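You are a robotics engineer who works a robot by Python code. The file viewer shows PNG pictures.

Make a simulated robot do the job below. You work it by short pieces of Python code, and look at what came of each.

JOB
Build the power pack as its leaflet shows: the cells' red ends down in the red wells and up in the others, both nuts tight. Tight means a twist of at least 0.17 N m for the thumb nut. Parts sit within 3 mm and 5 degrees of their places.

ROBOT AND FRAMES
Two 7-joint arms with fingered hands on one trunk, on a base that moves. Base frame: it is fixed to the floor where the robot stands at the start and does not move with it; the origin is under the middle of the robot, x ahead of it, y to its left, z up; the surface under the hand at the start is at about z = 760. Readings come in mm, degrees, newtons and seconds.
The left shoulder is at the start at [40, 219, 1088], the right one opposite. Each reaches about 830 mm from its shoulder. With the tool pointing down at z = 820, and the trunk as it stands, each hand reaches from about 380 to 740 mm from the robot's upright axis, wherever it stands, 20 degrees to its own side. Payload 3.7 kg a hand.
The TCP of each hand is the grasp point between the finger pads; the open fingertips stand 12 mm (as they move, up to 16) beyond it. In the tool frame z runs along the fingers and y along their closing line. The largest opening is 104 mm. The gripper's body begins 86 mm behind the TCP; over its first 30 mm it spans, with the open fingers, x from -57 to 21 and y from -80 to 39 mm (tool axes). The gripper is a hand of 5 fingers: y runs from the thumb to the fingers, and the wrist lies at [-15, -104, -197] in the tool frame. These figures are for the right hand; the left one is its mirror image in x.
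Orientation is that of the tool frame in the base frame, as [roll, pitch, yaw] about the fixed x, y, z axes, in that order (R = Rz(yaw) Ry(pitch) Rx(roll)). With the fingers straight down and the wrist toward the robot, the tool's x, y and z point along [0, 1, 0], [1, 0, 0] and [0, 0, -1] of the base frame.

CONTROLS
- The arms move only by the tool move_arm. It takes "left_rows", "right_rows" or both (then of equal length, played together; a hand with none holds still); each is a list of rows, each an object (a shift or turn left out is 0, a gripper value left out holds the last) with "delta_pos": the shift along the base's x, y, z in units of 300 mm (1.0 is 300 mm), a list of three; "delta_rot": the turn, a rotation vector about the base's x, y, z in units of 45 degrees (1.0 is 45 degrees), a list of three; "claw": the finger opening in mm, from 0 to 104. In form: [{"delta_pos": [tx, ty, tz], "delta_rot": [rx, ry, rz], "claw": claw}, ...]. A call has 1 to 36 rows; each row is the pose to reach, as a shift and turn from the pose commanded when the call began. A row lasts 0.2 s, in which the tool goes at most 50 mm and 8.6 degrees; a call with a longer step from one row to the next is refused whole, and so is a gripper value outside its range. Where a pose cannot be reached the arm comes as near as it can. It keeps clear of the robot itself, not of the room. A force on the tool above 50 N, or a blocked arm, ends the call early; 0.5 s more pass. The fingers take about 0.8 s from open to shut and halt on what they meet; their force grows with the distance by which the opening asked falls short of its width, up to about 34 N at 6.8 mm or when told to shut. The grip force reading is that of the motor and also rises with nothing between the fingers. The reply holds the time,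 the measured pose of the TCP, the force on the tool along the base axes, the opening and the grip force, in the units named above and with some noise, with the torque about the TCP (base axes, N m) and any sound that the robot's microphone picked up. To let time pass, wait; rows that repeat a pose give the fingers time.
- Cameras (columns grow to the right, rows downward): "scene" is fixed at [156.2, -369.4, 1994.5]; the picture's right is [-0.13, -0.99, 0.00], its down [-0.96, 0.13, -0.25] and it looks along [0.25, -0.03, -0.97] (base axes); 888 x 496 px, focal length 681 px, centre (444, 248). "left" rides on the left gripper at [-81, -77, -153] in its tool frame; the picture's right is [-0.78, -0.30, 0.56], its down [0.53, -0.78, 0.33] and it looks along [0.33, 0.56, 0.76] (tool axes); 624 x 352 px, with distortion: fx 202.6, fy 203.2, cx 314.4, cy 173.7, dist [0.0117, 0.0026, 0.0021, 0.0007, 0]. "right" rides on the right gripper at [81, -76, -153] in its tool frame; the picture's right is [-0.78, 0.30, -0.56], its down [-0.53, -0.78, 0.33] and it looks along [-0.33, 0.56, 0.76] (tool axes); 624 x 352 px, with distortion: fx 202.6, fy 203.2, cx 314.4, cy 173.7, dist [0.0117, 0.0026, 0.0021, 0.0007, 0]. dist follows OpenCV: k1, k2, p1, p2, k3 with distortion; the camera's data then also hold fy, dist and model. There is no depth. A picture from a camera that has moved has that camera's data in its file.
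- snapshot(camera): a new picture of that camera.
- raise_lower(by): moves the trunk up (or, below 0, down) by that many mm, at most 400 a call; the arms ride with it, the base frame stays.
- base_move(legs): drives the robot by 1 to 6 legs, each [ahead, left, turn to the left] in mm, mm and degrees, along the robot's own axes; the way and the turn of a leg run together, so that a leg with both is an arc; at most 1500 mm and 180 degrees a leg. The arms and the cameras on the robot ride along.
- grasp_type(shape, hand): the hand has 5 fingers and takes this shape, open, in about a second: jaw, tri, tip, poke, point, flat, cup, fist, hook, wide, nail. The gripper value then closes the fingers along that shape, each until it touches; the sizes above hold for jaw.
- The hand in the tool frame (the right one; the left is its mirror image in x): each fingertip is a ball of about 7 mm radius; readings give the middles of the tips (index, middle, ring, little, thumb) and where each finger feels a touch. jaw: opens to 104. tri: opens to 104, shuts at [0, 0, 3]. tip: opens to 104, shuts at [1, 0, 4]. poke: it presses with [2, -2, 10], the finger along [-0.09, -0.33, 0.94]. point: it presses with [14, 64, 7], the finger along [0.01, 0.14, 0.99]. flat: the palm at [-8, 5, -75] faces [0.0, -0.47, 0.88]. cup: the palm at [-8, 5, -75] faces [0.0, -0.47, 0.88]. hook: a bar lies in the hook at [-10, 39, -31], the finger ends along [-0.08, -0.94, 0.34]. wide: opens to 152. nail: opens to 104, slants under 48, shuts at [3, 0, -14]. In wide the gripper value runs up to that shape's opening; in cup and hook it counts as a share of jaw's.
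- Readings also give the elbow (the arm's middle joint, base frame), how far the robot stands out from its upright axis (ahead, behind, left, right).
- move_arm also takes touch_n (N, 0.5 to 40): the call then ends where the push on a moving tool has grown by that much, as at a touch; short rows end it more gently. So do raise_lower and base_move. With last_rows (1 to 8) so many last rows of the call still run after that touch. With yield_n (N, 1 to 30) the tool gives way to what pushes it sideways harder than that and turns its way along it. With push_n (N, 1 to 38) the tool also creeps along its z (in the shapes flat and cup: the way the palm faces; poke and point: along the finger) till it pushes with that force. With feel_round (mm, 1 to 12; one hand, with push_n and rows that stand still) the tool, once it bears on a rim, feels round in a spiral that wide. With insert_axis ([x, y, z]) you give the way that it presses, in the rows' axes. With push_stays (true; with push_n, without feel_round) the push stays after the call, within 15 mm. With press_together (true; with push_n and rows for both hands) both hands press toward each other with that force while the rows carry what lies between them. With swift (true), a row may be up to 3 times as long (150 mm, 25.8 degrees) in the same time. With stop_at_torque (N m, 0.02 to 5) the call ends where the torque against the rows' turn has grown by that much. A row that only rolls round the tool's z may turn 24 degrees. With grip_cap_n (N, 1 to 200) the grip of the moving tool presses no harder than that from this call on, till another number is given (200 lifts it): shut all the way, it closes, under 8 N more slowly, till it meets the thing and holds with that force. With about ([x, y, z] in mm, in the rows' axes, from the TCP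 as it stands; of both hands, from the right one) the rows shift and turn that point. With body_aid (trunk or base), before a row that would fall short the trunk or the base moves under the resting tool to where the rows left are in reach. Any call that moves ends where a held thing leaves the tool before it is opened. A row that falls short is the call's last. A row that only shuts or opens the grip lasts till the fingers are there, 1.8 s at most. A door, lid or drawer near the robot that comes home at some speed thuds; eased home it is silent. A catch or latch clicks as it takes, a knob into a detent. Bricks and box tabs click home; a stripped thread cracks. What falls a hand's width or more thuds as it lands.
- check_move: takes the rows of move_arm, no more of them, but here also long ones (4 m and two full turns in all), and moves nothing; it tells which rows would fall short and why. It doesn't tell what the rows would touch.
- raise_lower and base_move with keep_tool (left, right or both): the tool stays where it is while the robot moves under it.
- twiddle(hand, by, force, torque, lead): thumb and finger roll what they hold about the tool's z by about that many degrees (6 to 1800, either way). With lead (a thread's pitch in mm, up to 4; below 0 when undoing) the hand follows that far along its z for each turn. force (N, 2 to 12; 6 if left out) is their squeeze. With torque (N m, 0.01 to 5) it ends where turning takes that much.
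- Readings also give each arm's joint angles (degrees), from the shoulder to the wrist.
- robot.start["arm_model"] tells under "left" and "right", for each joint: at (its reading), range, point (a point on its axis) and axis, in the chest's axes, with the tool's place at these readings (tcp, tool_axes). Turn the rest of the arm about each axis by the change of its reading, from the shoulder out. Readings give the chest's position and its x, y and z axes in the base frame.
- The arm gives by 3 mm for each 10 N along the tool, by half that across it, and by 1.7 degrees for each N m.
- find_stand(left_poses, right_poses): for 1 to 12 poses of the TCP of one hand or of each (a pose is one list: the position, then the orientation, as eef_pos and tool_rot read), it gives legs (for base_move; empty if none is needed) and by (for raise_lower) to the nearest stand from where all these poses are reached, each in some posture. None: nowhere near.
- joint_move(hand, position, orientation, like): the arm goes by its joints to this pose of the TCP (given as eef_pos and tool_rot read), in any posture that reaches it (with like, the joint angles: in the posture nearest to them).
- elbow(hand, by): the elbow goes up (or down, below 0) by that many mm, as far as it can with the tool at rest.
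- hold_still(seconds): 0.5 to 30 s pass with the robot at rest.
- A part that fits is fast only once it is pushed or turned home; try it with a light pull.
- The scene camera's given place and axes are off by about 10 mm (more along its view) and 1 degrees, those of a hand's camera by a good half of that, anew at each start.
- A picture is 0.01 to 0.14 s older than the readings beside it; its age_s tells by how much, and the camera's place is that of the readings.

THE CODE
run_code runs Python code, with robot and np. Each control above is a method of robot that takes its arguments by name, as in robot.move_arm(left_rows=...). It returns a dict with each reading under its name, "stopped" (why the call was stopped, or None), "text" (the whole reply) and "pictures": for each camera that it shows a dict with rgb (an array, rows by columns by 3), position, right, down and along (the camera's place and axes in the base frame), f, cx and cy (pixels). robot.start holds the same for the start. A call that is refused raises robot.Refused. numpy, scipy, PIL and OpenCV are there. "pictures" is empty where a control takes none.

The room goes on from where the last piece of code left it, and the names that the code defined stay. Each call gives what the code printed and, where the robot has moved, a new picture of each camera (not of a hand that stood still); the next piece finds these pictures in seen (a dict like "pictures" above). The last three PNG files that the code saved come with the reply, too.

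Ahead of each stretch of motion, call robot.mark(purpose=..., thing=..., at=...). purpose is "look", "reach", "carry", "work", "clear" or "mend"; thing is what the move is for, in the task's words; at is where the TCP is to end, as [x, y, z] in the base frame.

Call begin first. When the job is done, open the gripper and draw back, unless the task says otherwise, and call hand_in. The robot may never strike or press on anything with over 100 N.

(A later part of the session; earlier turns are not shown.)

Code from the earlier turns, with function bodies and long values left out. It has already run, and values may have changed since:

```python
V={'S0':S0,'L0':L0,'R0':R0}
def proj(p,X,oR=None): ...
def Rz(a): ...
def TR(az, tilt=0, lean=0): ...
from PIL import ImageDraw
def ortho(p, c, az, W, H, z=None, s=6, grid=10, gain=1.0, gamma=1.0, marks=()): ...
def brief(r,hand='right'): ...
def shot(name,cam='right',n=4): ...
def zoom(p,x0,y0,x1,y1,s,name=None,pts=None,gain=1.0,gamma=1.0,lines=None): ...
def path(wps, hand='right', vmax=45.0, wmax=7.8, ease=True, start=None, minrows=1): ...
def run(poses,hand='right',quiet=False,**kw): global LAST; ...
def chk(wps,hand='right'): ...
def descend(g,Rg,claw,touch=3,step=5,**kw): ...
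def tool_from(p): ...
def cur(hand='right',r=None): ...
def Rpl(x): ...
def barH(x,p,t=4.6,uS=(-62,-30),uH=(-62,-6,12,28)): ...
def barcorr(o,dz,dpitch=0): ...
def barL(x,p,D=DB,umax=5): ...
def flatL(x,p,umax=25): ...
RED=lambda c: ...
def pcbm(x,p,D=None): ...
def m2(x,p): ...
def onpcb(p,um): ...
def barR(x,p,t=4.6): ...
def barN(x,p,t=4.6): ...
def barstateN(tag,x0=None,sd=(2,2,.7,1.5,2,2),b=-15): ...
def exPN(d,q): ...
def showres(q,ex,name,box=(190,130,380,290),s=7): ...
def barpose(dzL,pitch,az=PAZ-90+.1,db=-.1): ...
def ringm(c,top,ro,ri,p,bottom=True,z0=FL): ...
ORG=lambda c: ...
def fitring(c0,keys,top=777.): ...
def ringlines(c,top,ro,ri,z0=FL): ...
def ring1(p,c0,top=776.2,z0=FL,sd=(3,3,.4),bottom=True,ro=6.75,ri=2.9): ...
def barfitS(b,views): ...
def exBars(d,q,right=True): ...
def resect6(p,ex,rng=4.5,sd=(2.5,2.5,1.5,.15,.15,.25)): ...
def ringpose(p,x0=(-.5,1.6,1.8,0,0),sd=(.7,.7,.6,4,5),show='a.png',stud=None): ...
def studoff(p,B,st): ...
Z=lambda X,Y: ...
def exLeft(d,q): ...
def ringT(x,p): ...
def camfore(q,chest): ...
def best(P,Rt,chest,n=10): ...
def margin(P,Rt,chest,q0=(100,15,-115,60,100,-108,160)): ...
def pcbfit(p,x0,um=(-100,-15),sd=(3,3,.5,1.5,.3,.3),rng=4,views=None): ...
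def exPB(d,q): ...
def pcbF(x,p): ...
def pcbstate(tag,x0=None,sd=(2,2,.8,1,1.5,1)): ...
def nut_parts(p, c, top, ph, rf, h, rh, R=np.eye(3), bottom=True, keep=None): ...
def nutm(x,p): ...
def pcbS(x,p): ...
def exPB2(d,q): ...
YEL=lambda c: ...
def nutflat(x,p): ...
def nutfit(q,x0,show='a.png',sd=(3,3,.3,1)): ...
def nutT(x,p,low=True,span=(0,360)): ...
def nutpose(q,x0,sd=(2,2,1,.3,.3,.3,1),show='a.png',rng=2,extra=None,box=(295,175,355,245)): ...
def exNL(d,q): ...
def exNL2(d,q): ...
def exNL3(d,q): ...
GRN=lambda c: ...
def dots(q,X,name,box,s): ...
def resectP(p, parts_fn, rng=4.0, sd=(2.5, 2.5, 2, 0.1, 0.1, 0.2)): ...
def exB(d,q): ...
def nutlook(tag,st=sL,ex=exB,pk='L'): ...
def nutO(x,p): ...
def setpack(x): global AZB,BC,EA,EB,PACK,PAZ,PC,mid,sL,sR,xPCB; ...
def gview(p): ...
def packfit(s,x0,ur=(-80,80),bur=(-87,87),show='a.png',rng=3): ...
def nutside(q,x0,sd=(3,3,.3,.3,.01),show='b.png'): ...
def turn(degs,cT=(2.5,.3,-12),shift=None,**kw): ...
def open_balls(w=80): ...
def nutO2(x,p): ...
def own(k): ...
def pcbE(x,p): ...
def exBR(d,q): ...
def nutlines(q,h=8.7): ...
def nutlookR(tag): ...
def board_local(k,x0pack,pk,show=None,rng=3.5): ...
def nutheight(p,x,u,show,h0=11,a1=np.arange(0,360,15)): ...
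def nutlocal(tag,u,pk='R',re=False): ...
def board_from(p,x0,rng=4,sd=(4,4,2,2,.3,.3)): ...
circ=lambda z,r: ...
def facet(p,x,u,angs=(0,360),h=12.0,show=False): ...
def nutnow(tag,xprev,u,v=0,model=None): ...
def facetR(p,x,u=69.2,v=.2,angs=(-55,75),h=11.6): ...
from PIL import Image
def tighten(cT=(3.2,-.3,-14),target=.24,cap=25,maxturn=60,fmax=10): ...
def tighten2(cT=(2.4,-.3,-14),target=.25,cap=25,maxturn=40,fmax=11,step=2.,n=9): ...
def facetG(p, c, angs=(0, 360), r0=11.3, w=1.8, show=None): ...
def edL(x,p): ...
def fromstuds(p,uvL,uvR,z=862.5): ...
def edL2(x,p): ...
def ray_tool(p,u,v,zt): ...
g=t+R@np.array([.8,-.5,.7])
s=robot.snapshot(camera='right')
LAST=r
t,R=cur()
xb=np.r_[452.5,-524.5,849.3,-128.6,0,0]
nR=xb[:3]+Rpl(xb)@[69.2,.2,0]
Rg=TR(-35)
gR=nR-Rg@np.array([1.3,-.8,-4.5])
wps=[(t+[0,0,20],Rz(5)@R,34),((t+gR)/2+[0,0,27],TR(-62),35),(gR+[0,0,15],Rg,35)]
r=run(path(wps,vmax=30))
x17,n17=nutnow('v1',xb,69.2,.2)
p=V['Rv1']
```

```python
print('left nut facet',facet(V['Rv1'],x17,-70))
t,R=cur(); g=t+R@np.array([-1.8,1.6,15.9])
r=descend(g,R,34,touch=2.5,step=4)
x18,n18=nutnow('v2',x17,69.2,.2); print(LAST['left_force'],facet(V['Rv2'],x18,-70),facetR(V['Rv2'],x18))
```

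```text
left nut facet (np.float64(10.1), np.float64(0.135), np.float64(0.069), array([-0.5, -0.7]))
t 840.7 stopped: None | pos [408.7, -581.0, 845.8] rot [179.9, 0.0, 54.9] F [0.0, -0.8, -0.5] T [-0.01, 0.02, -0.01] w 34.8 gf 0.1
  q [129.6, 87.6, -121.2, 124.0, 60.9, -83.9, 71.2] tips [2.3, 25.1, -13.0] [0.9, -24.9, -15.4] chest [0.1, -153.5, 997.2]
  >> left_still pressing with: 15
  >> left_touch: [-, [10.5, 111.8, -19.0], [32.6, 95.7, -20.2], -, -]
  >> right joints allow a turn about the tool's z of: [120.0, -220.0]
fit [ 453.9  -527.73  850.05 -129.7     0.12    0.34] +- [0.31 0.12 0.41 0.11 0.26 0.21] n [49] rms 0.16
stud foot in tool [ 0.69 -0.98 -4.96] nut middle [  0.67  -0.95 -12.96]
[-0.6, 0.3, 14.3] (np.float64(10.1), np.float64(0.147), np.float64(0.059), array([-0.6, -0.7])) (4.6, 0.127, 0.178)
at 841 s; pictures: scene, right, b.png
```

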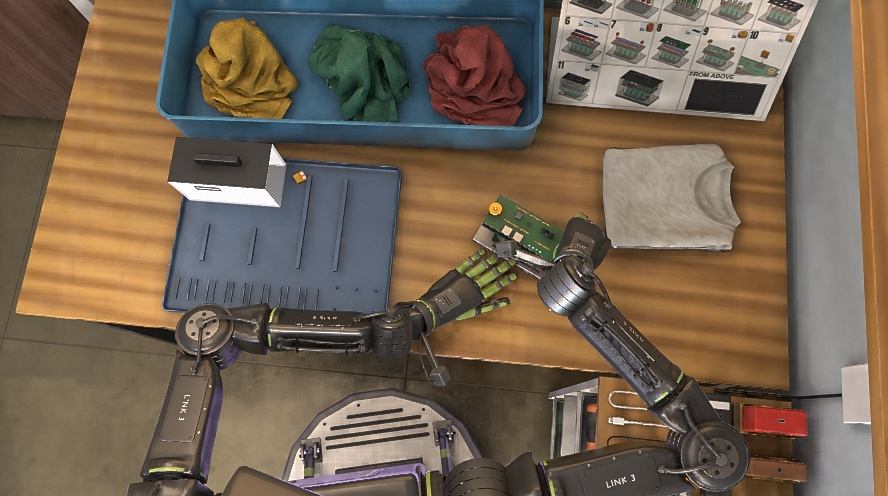

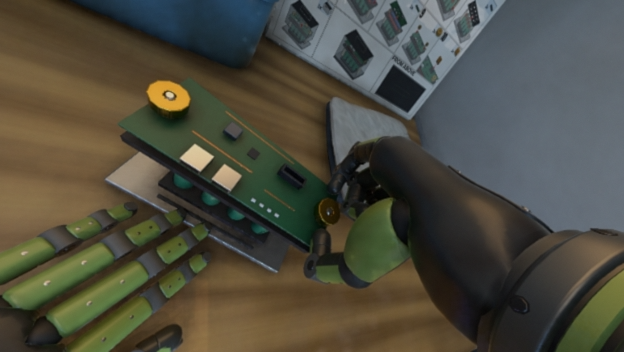

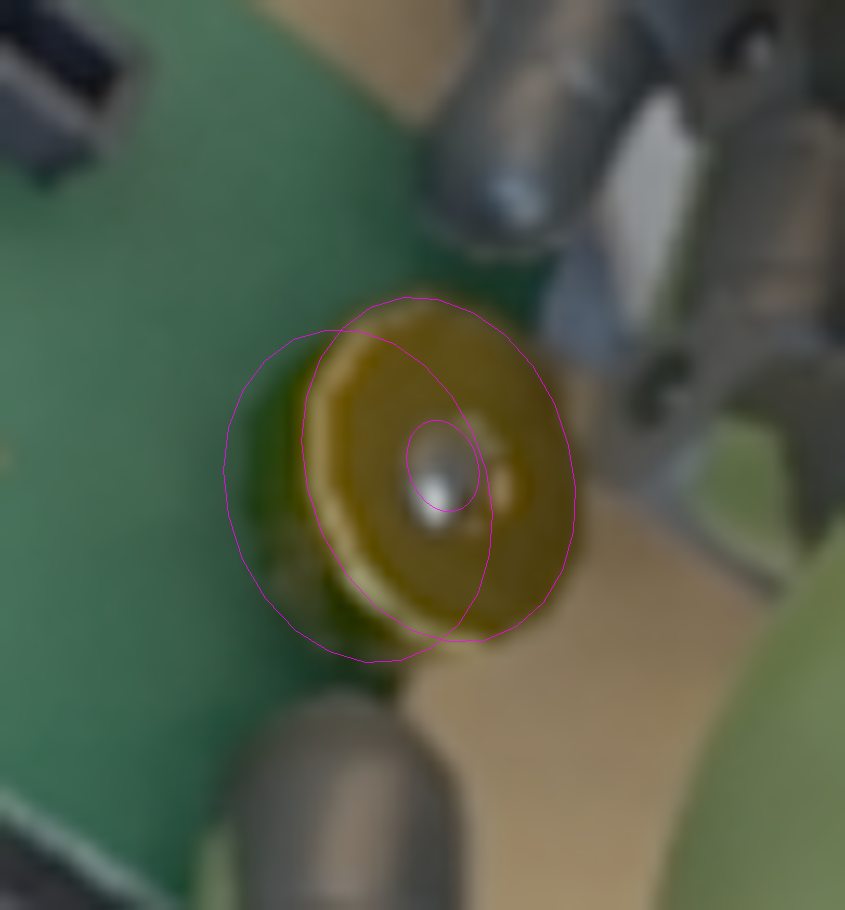

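```python
t,R=cur(); g=t+R@np.array([-1.2,-.5,0])
robot.mark(purpose='work',thing='right thumb nut',at=g.round(0).tolist())
r=run([(g,R,34)],quiet=True)
t,R=cur(); r=run([(t,R,0)],grip_cap_n=25)
if r['right_grasp_force']>15 and r['right_width']>9:
    r=turn(list(2.*np.arange(1,12)),cT=(2.2,-.5,-14),stop_at_torque=.28)
p=dict(robot.snapshot(camera='right')['pictures']['right']); p['cam']='right'; zoom(p,295,175,360,245,13,'a.png',gamma=.6)
```

```text
t 843.0 stopped: None | pos [408.3, -582.8, 846.1] rot [179.7, -0.2, 54.9] F [0.5, -0.1, 4.1] T [-0.02, -0.04, 0.03] w 15.1 gf 0.0
  q [129.8, 88.0, -121.0, 124.2, 60.8, -84.0, 70.9] tips [3.4, 16.0, -11.5] [2.3, -19.4, -14.3] chest [-0.1, -153.4, 997.2]
  >> left_mean force: [-0.36, 1.45, 15.7]
  >> left_still pressing with: 15
  >> left_touch: [-, [10.8, 111.1, -18.2], [32.6, 95.5, -19.7], -, -]
  >> right_mean force: [0.48, -0.1, 1.54]
  >> right joints allow a turn about the tool's z of: [120.0, -220.0]
at 843 s; pictures: scene, right, a.png
```

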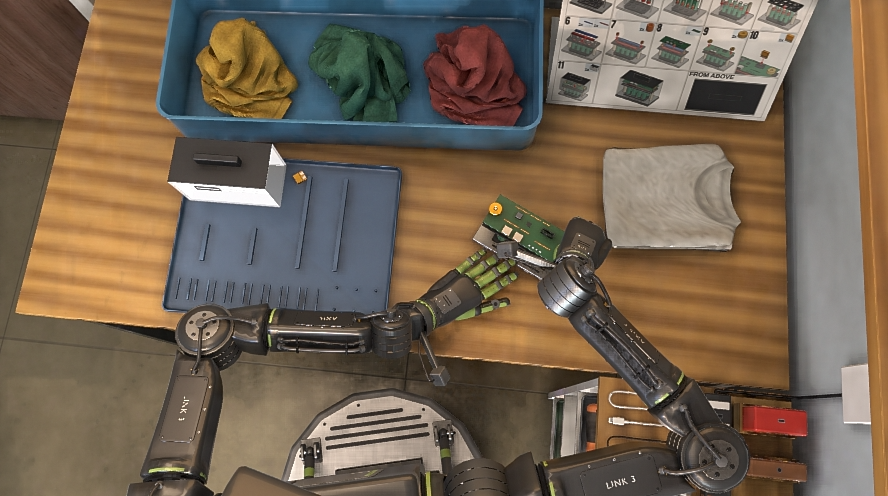

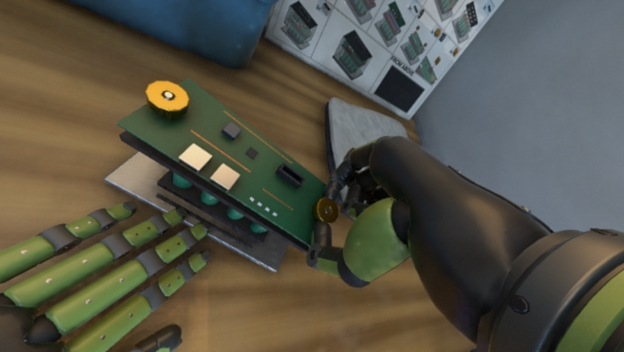

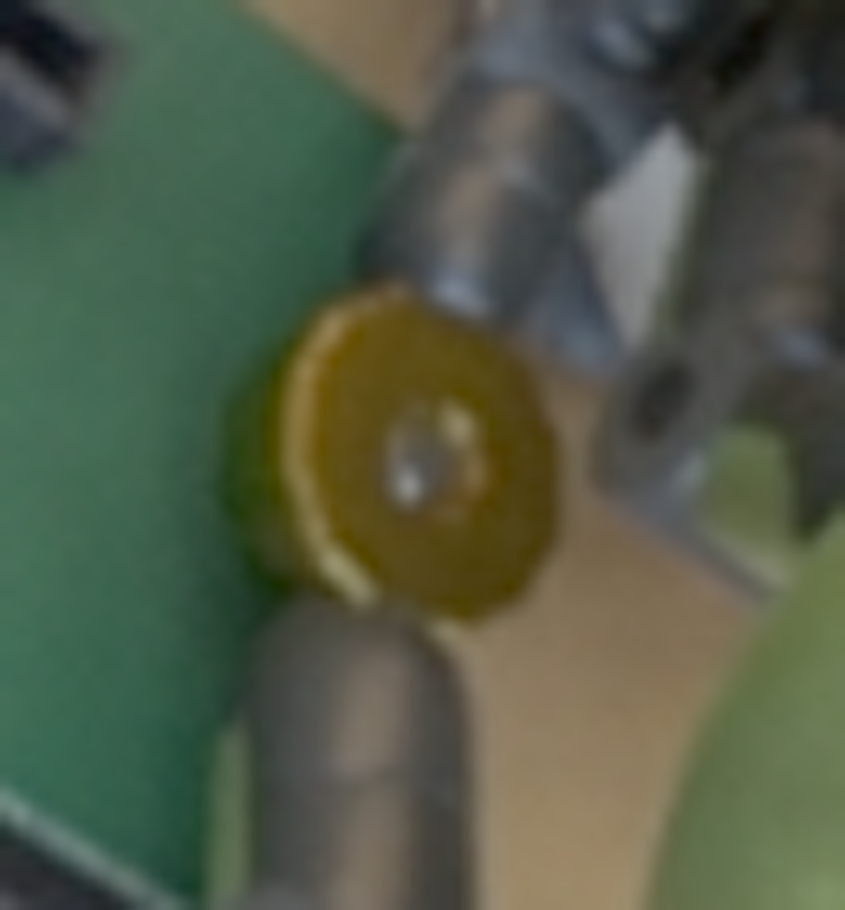

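```python
r=robot.hold_still(seconds=.5); LAST=r; brief(r)
p=dict(robot.snapshot(camera='right')['pictures']['right']); p['cam']='right'; zoom(p,295,175,360,245,13,'a.png',gamma=.6)
```

```text
t 843.5 stopped: None | pos [408.8, -583.3, 846.1] rot [179.7, -0.2, 54.9] F [2.6, -1.1, 3.5] T [0.04, -0.02, 0.02] w 14.4 gf 12.8
  q [129.8, 88.0, -121.0, 124.2, 60.8, -84.0, 70.9] tips [3.7, 15.1, -10.9] [2.3, -19.4, -14.3] chest [0.1, -153.6, 997.2]
  >> left_mean force: [0.51, 0.01, 15.8]
  >> left_still pressing with: 15
  >> left_touch: [-, [10.8, 111.0, -18.0], [31.6, 97.1, -19.1], -, -]
  >> right_mean force: [1.69, -1.44, 3.52]
at 843 s; pictures: scene, a.png
```

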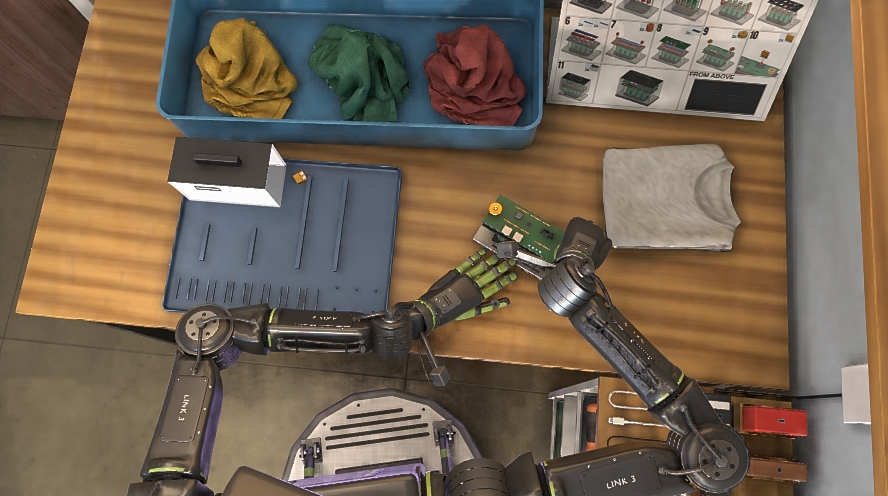

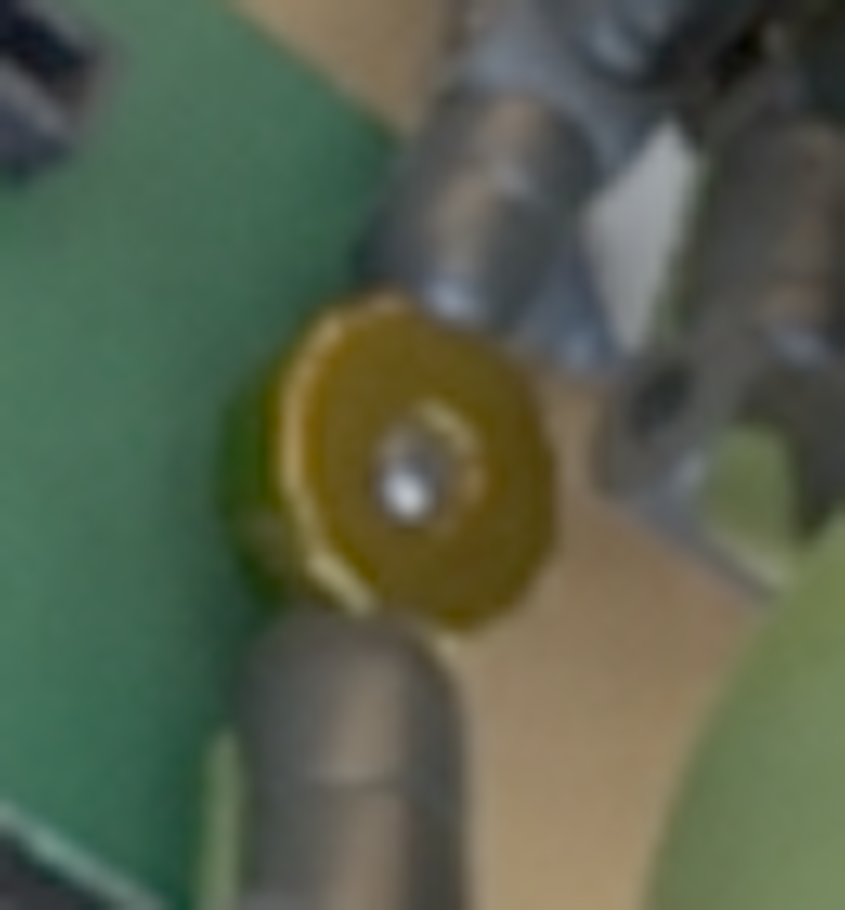

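```python
t,R=cur(); g=t+np.array([.4,-.3,1.3])
r=run([(g,R,0),(g,R,0),(g,R,0)],grip_cap_n=25)
p=dict(robot.snapshot(camera='right')['pictures']['right']); p['cam']='right'; zoom(p,295,175,360,245,13,'b.png',gamma=.6)
if r['right_grasp_force']>18 and r['right_width']>9:
    r=turn(list(2.*np.arange(1,12)),cT=(2.2,-.5,-14),stop_at_torque=.28)
    p=dict(robot.snapshot(camera='right')['pictures']['right']); p['cam']='right'; zoom(p,295,175,360,245,13,'a.png',gamma=.6)
```

```text
t 844.6 stopped: None | pos [407.7, -581.7, 846.9] rot [179.7, -0.2, 54.9] F [2.9, -1.3, 2.4] T [0.0, -0.04, 0.01] w 12.4 gf 0.0
  q [129.8, 87.9, -120.9, 124.1, 60.9, -84.0, 70.9] tips [3.7, 15.1, -10.9] [1.0, -20.1, -12.7] chest [0.2, -153.5, 997.2]
  >> left_mean force: [1.21, -0.67, 15.92]
  >> left_still pressing with: 15
  >> left_touch: [-, [10.8, 110.7, -18.3], [32.0, 95.9, -19.0], -, -]
  >> right_mean force: [1.47, -0.5, 2.84]
  >> right joints allow a turn about the tool's z of: [120.0, -220.0]
at 845 s; pictures: scene, b.png
```

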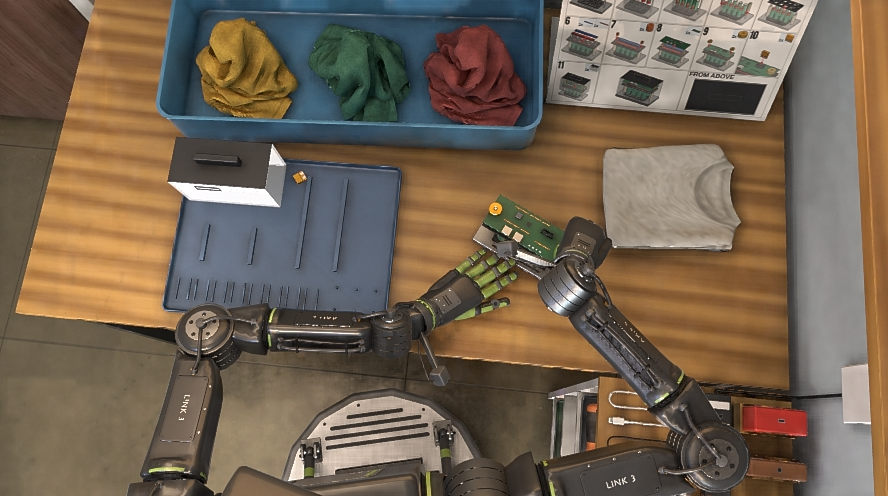

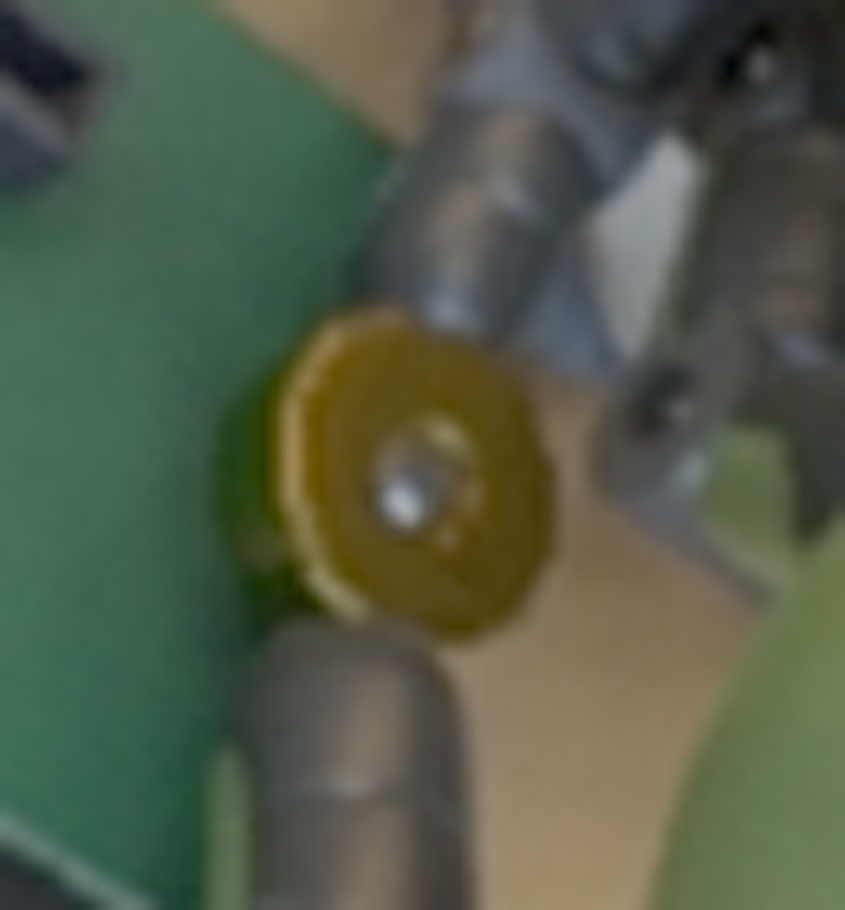

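```python
t,R=cur(); g=t+R@np.array([.3,-.6,-.6])
r=run([(g,R,30),(g,R,30),(g,R,30)])
x19,n19=nutnow('v3',x18,69.2,.2)
t,R=cur(); r=run([(t,R,0)],grip_cap_n=25)
p=dict(robot.snapshot(camera='right')['pictures']['right']); p['cam']='right'; zoom(p,295,175,360,245,13,'a.png',gamma=.6)
if r['right_grasp_force']>18 and r['right_width']>9:
    r=turn(list(2.*np.arange(1,12)),cT=(2.2,-.5,-14),stop_at_torque=.28)
    p=dict(robot.snapshot(camera='right')['pictures']['right']); p['cam']='right'; zoom(p,295,175,360,245,13,'c.png',gamma=.6)
```

```text
t 846.0 stopped: None | pos [407.5, -581.8, 845.8] rot [180.0, 0.0, 54.9] F [-0.2, -0.2, -0.3] T [0.01, 0.0, -0.03] w 29.9 gf 0.0
  q [129.8, 87.9, -120.8, 124.2, 61.0, -84.2, 70.9] tips [2.5, 22.1, -13.8] [2.3, -22.8, -14.8] chest [-0.0, -153.6, 997.2]
  >> left_mean force: [0.95, -0.81, 16.04]
  >> left_still pressing with: 15
  >> left_touch: [-, [10.7, 109.3, -17.8], [32.9, 96.1, -18.5], -, -]
  >> right_mean force: [0.11, 0.3, -0.08]
  >> right joints allow a turn about the tool's z of: [120.0, -220.0]
fit [ 452.1  -527.93  848.95 -129.61    0.06    0.28] +- [0.31 0.13 0.41 0.11 0.25 0.21] n [49] rms 0.17
stud foot in tool [ 1.73 -0.14 -3.74] nut middle [  1.72  -0.13 -11.74]
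t 853.7 stopped: None | pos [406.6, -580.2, 846.6] rot [179.8, -0.1, 55.0] F [0.6, 1.7, 1.8] T [0.05, -0.07, 0.13] w 14.9 gf 25.1
  q [129.8, 87.9, -120.8, 124.3, 61.1, -84.1, 70.8] tips [4.4, 14.8, -13.1] [1.3, -15.7, -14.8] chest [0.3, -153.0, 997.2]
  >> left_mean force: [0.17, 0.56, 14.81]
  >> left_still pressing with: 15
  >> left_touch: [-, [10.6, 112.0, -18.7], [33.0, 95.9, -19.9], -, -]
  >> right_mean force: [0.25, -0.79, 0.48]
  >> right_touch: [[1.0, 9.8, -9.1], -, -, -, [2.0, -10.4, -11.2]]
  >> right joints allow a turn about the tool's z of: [120.0, -220.0]
t 857.7 stopped: None | pos [406.9, -580.2, 847.2] rot [179.7, -0.3, 33.7] F [1.8, 2.7, 2.1] T [-0.01, -0.03, 0.32] w 14.8 gf 24.9
  q [126.3, 79.7, -120.0, 123.0, 61.1, -95.9, 95.5] tips [4.4, 14.8, -13.1] [1.3, -15.7, -14.8] chest [-0.1, -153.7, 996.5]
  >> left_still pressing with: 15
  >> left_touch: [-, [10.7, 109.5, -18.2], [33.2, 95.7, -19.0], -, -]
  >> right_touch: [[1.1, 11.3, -6.8], -, -, -, [3.6, -10.7, -11.2]]
  >> right joints allow a turn about the tool's z of: [90.0, -240.0]
at 858 s; pictures: scene, right, b.png, a.png, c.png
```

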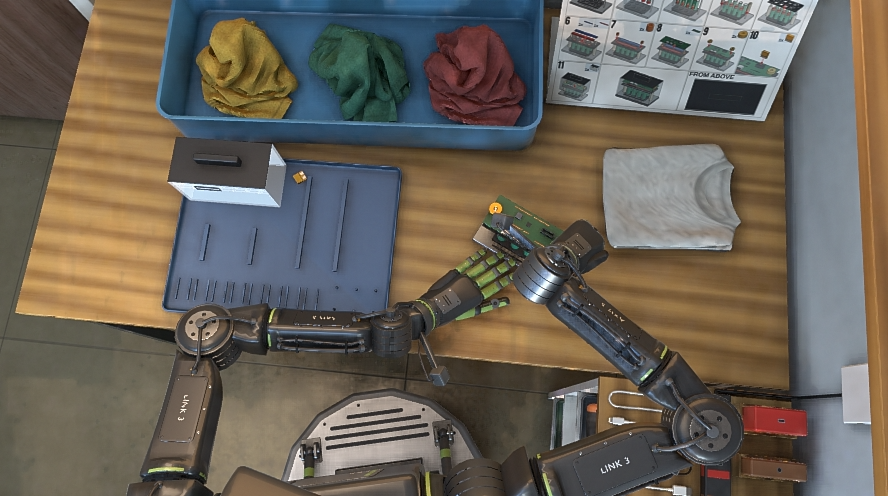

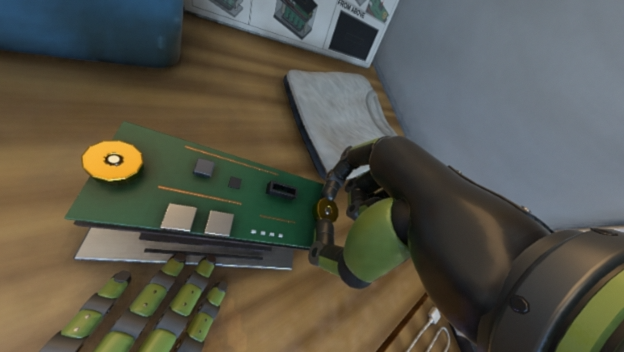

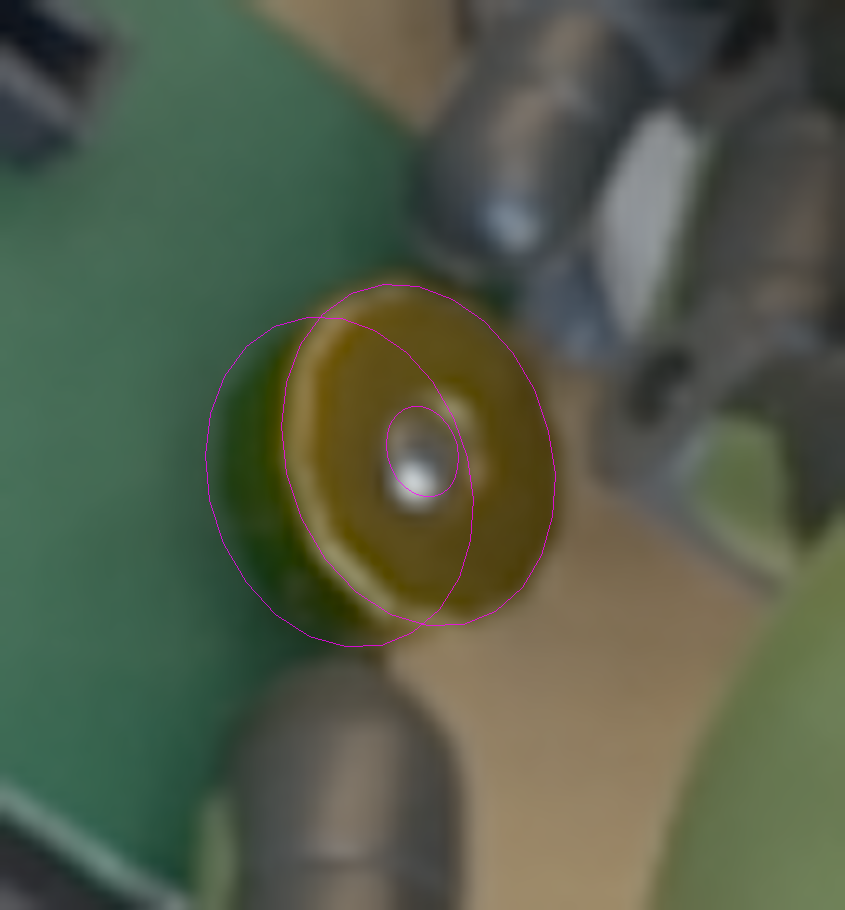

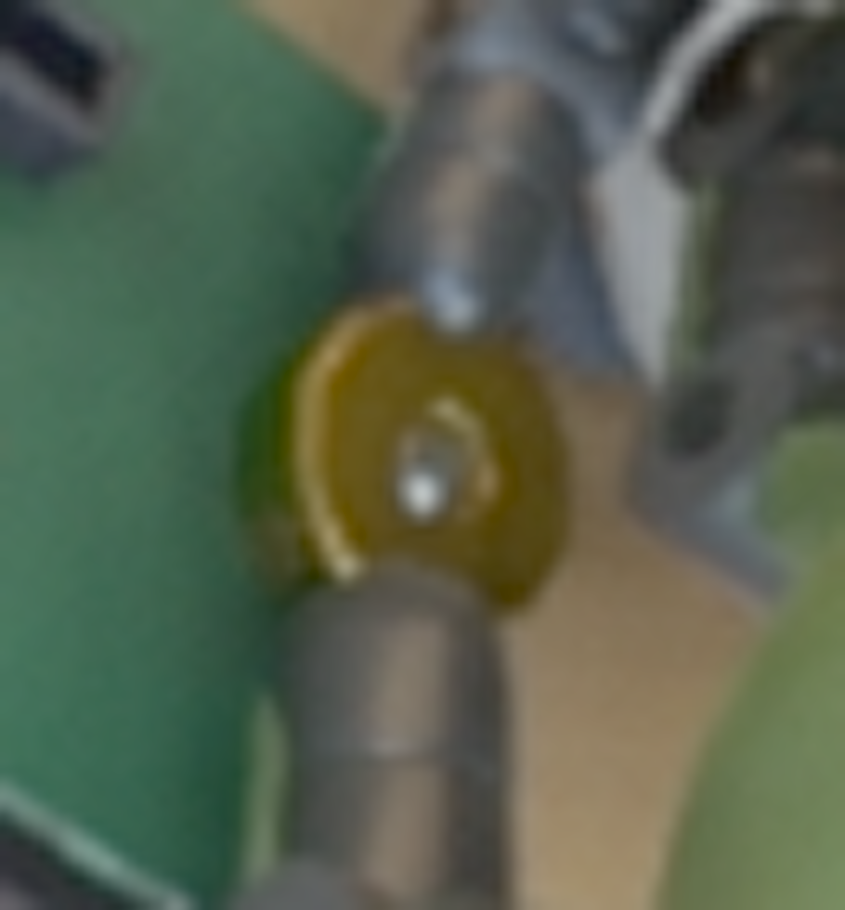

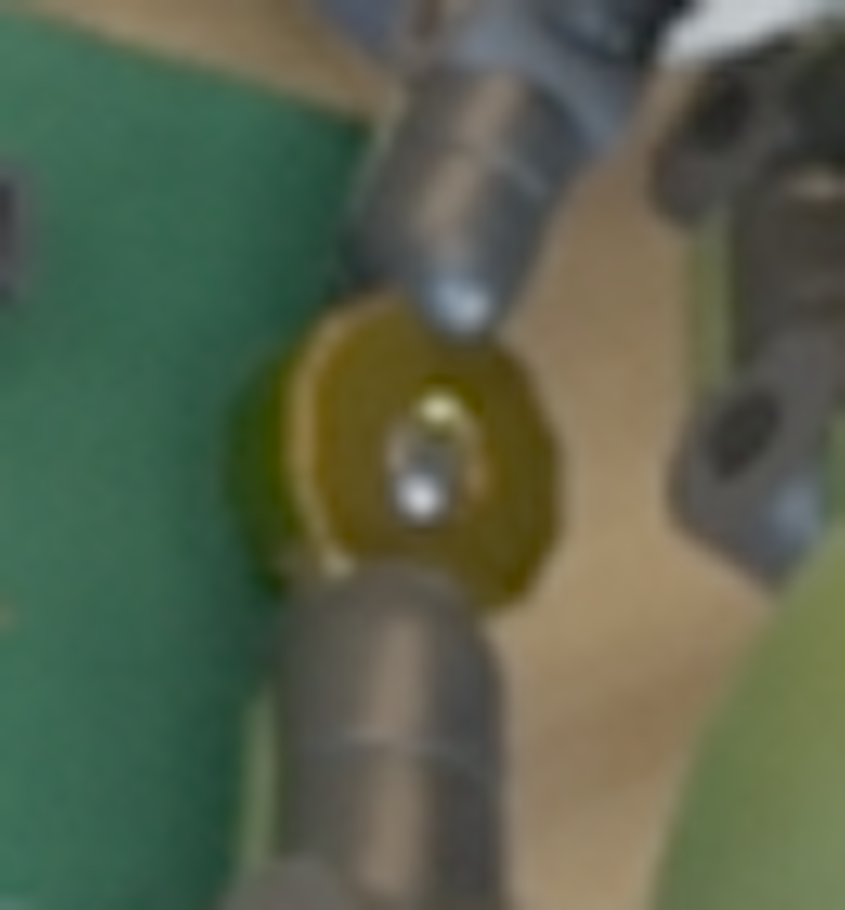

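```python
robot.mark(purpose='clear',thing='right thumb nut',at=[407,-580,847])
r=robot.move_arm(right_rows=[{'claw':36}]); LAST=r; brief(r)
x20,n20=nutnow('v4',x19,69.2,.2); print(facet(V['Rv4'],x20,-70),facetR(V['Rv4'],x20))
p=shot('Rv4','right',10); p['rt']=tool_from(p); p['pk']='R'; p['re']=False
zoom(p,250,160,320,220,14,'a.png',gamma=.55)
s=shot('Sv4','scene',8); zoom(s,265,150,345,210,12,'c.png',gamma=.7)
```

```text
t 859.0 stopped: None | pos [407.4, -581.5, 845.5] rot [179.8, -0.2, 33.1] F [0.1, 0.1, 0.1] T [-0.02, -0.02, 0.01] w 36.2 gf 0.0
  q [126.2, 79.5, -120.1, 122.9, 61.2, -96.2, 96.1] tips [1.8, 25.1, -12.9] [1.3, -26.4, -14.8] chest [-0.7, -153.1, 998.0]
  >> left_mean force: [-0.26, 0.82, 15.42]
  >> left_still pressing with: 15
  >> left_touch: [-, [10.8, 112.4, -18.1], [33.5, 95.4, -19.0], -, -]
  >> right_mean force: [0.43, 0.8, 0.89]
  >> right joints allow a turn about the tool's z of: [90.0, -240.0]
fit [ 451.77 -526.46  848.22 -129.66   -0.      0.24] +- [0.12 0.08 0.27 0.06 0.25 0.19] n [48] rms 0.14
stud foot in tool [ 1.62 -1.13 -3.58] nut middle [  1.64  -1.1  -11.58]
(np.float64(10.8), np.float64(0.14), np.float64(0.065), array([-0.5, -0.1])) (16.7, 0.142, 0.076)
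at 859 s; pictures: scene, right, b.png, a.png, c.png
```

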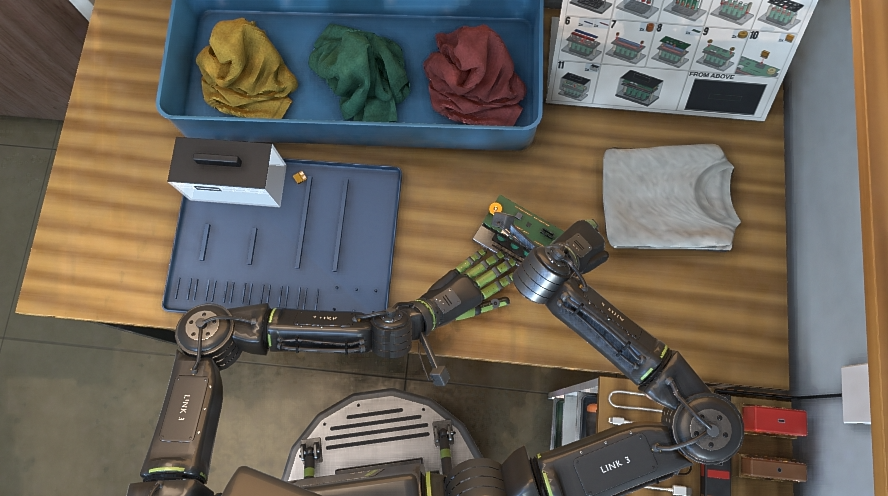

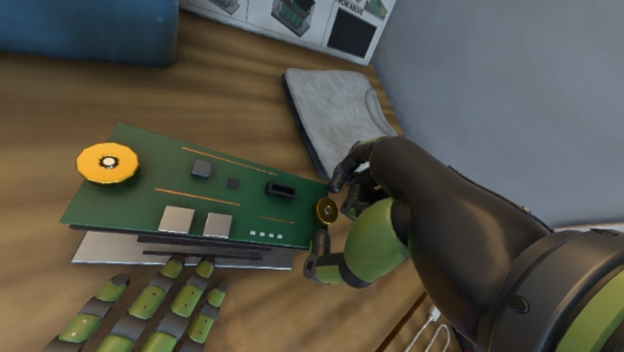

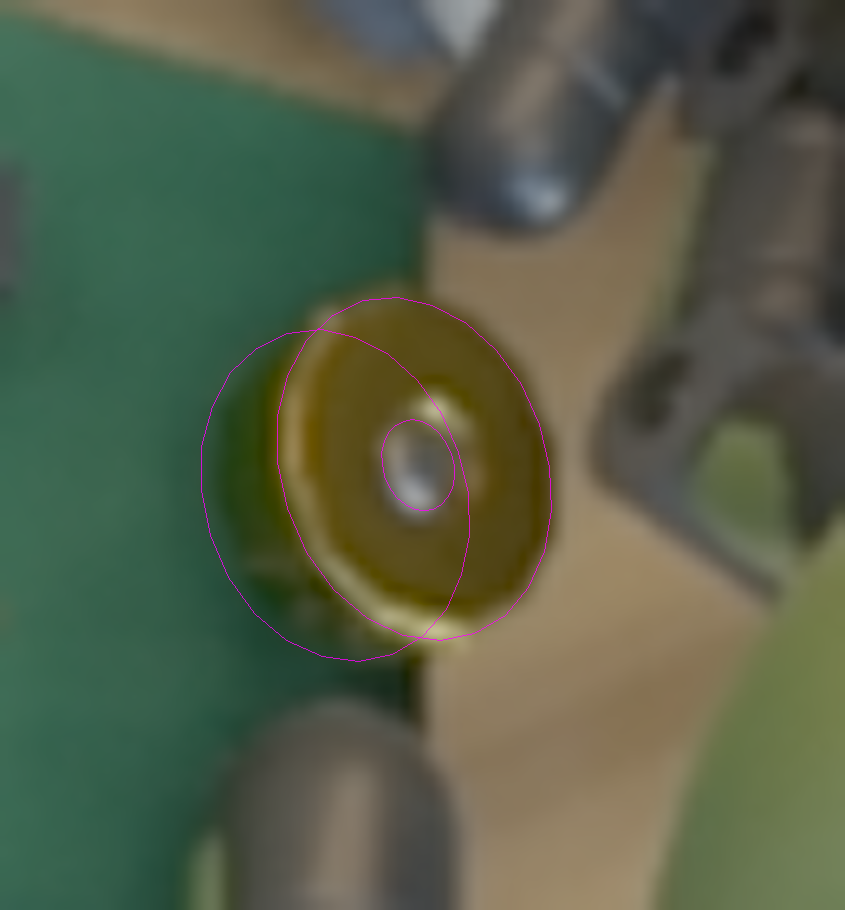

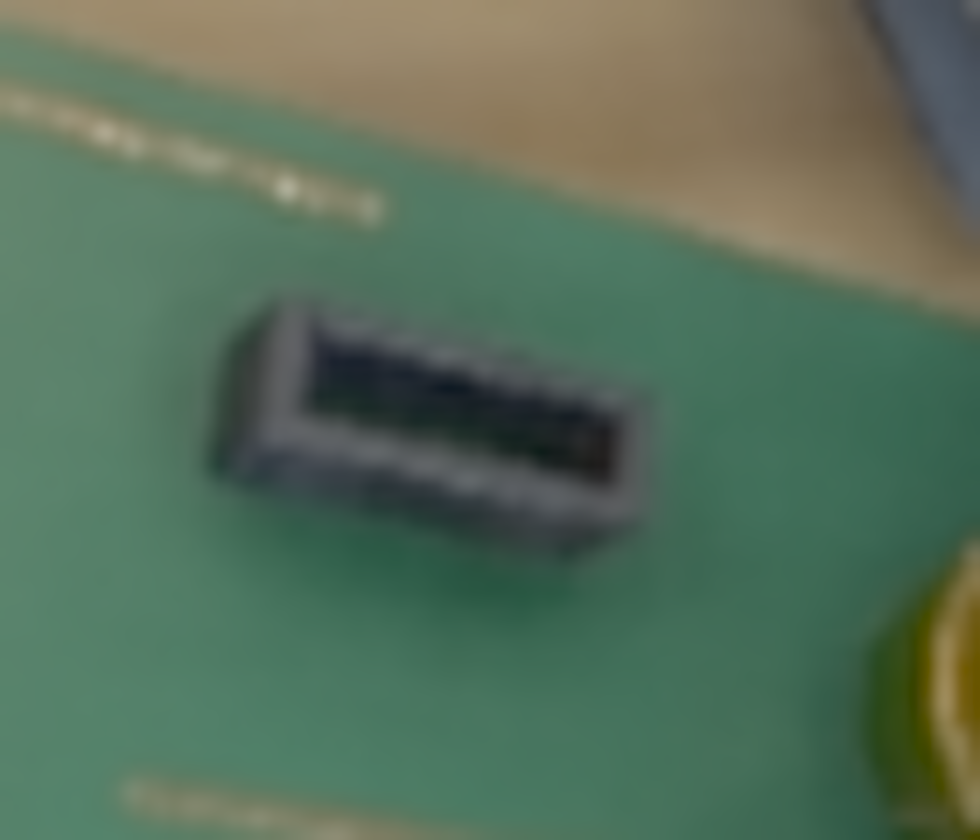

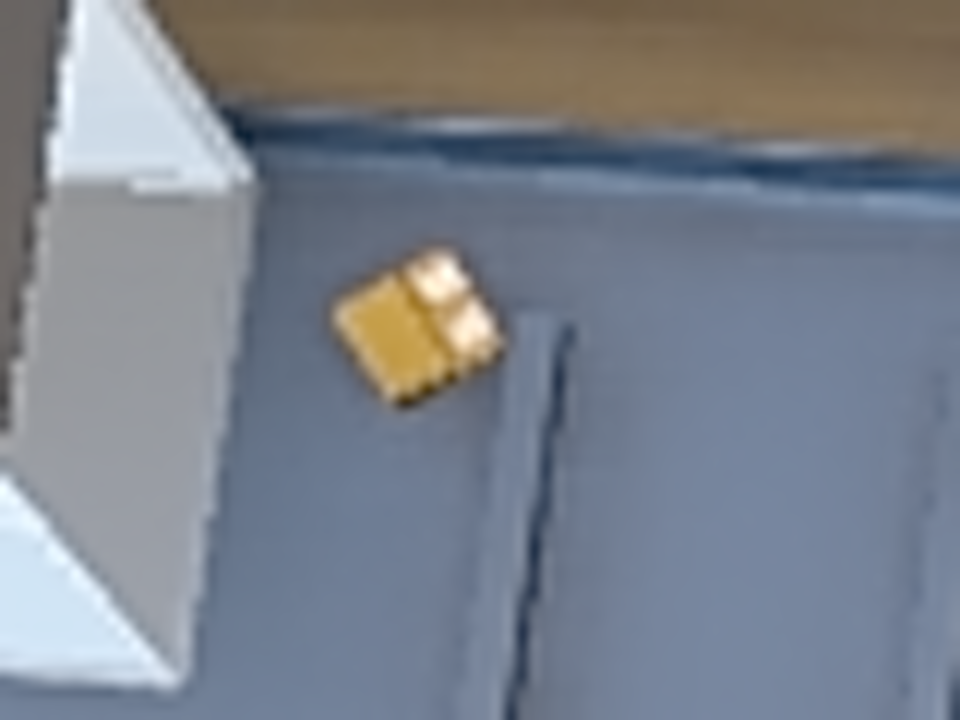

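```python
F0=np.array([641,-121,767.])
res=[]
for k,p in V.items():
    if 'position' not in p or p.get('cam')=='scene': continue
    try:
        d=F0-np.array(p['position']); 
        if d@np.array(p['along'])<20: continue
        uv=proj(p,F0[None])[0]
        if 15<uv[0]<609 and 15<uv[1]<337:
            e=proj(p,F0[None]+np.eye(3)*1.); sc=np.sqrt(abs(np.linalg.det(e[:2]-uv)))
            im=p['rgb'][int(uv[1])-3:int(uv[1])+4,int(uv[0])-3:int(uv[0])+4].reshape(-1,3).mean(0)
            res.append((round(sc,2),k,uv.round(0),im.round(0),round(np.linalg.norm(d)),round(np.degrees(np.arcsin(-d[2]/np.linalg.norm(d))))))
    except Exception as e: pass
res.sort(key=lambda r:-r[0])
for r_ in res[:25]: print(r_)
```

```text
(np.float64(1.79), 'Rc4', array([192., 332.]), array([134., 100.,  51.]), 190, 77)
(np.float64(1.59), 'R4', array([579., 324.]), array([ 97., 118.,  61.]), 264, 44)
(np.float64(1.32), 'R8', array([562., 273.]), array([66., 73., 80.]), 271, 42)
(np.float64(1.22), 'R5', array([520., 320.]), array([57., 63., 68.]), 301, 51)
(np.float64(1.16), 'Rc8d', array([548., 231.]), array([52., 54., 54.]), 281, 43)
(np.float64(1.16), 'Rc8g', array([551., 230.]), array([87., 71., 44.]), 284, 42)
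(np.float64(1.15), 'R3', array([533., 279.]), array([62., 63., 66.]), 296, 46)
(np.float64(1.05), 'Rc8', array([527., 235.]), array([53., 51., 49.]), 298, 46)
(np.float64(0.92), 'R2', array([487., 287.]), array([53., 51., 50.]), 341, 53)
(np.float64(0.84), 'Ro2', array([280., 157.]), array([143., 107.,  33.]), 223, 54)
(np.float64(0.84), 'Ro3', array([286., 154.]), array([151., 107.,  27.]), 220, 53)
(np.float64(0.77), 'Ro8', array([323., 176.]), array([167., 192., 218.]), 227, 49)
(np.float64(0.75), 'Ro9', array([323., 166.]), array([174., 191., 209.]), 230, 46)
(np.float64(0.74), 'Ro10', array([318., 167.]), array([191., 208., 228.]), 234, 48)
(np.float64(0.73), 'Ro7', array([312., 167.]), array([166., 167., 170.]), 242, 50)
(np.float64(0.67), 'Lh1', array([505., 143.]), array([201., 145.,  56.]), 470, 63)
(np.float64(0.64), 'Lg1', array([441., 182.]), array([191., 138.,  57.]), 398, 71)
(np.float64(0.64), 'Lb0', array([442., 181.]), array([190., 137.,  56.]), 398, 71)
(np.float64(0.63), 'Rp10', array([240.,  48.]), array([120.,  91.,  28.]), 345, 37)
(np.float64(0.6), 'Rp4', array([375., 183.]), array([96., 69., 26.]), 279, 38)
(np.float64(0.6), 'Rp5', array([374., 186.]), array([122.,  93.,  31.]), 279, 38)
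(np.float64(0.58), 'Rp6', array([372., 184.]), array([116.,  82.,  26.]), 285, 36)
(np.float64(0.58), 'Rp8', array([375., 182.]), array([65., 52., 26.]), 282, 35)
(np.float64(0.58), 'Rc3', array([357., 163.]), array([19., 23., 20.]), 283, 38)
(np.float64(0.57), 'Rp9', array([375., 182.]), array([75., 55., 25.]), 283, 35)
at 859 s; pictures: none, as the robot has not moved
```

```python
ims=[]
for k,w in [('Rc4',30),('Ro2',20),('Ro3',20),('Lh1',16),('Lb0',16),('Rp10',16),('Rp5',16),('Rp6',16)]:
    p=V[k]; u,v=proj(p,F0[None])[0].astype(int); y0=min(v-w,352-2*w); im=zoom(p,u-w,y0,u+w,y0+2*w,10,gamma=.75).resize((400,400),Image.BICUBIC); ImageDraw.Draw(im).text((5,5),k); ims.append(im)
W=Image.new('RGB',(1600,800))
for i,im in enumerate(ims): W.paste(im,(400*(i%4),400*(i//4)))
W.save('a.png')
s=V['Sv4']; zoom(s,720,30,790,95,14,'b.png')
ims=[ortho(V[k],[641,-121,768],-12.7,80,80,s=6,gamma=.75) for k in ['Rc4','Ro2','Lb0']]+[ortho(s,[641,-121,768],-12.7,80,80,s=6,gamma=.75)]
W=Image.new('RGB',(960,960))
for i,im in enumerate(ims): W.paste(im,(480*(i%2),480*(i//2)))
W.save('c.png')
```

```text
at 859 s; pictures: a.png, b.png, c.png
```

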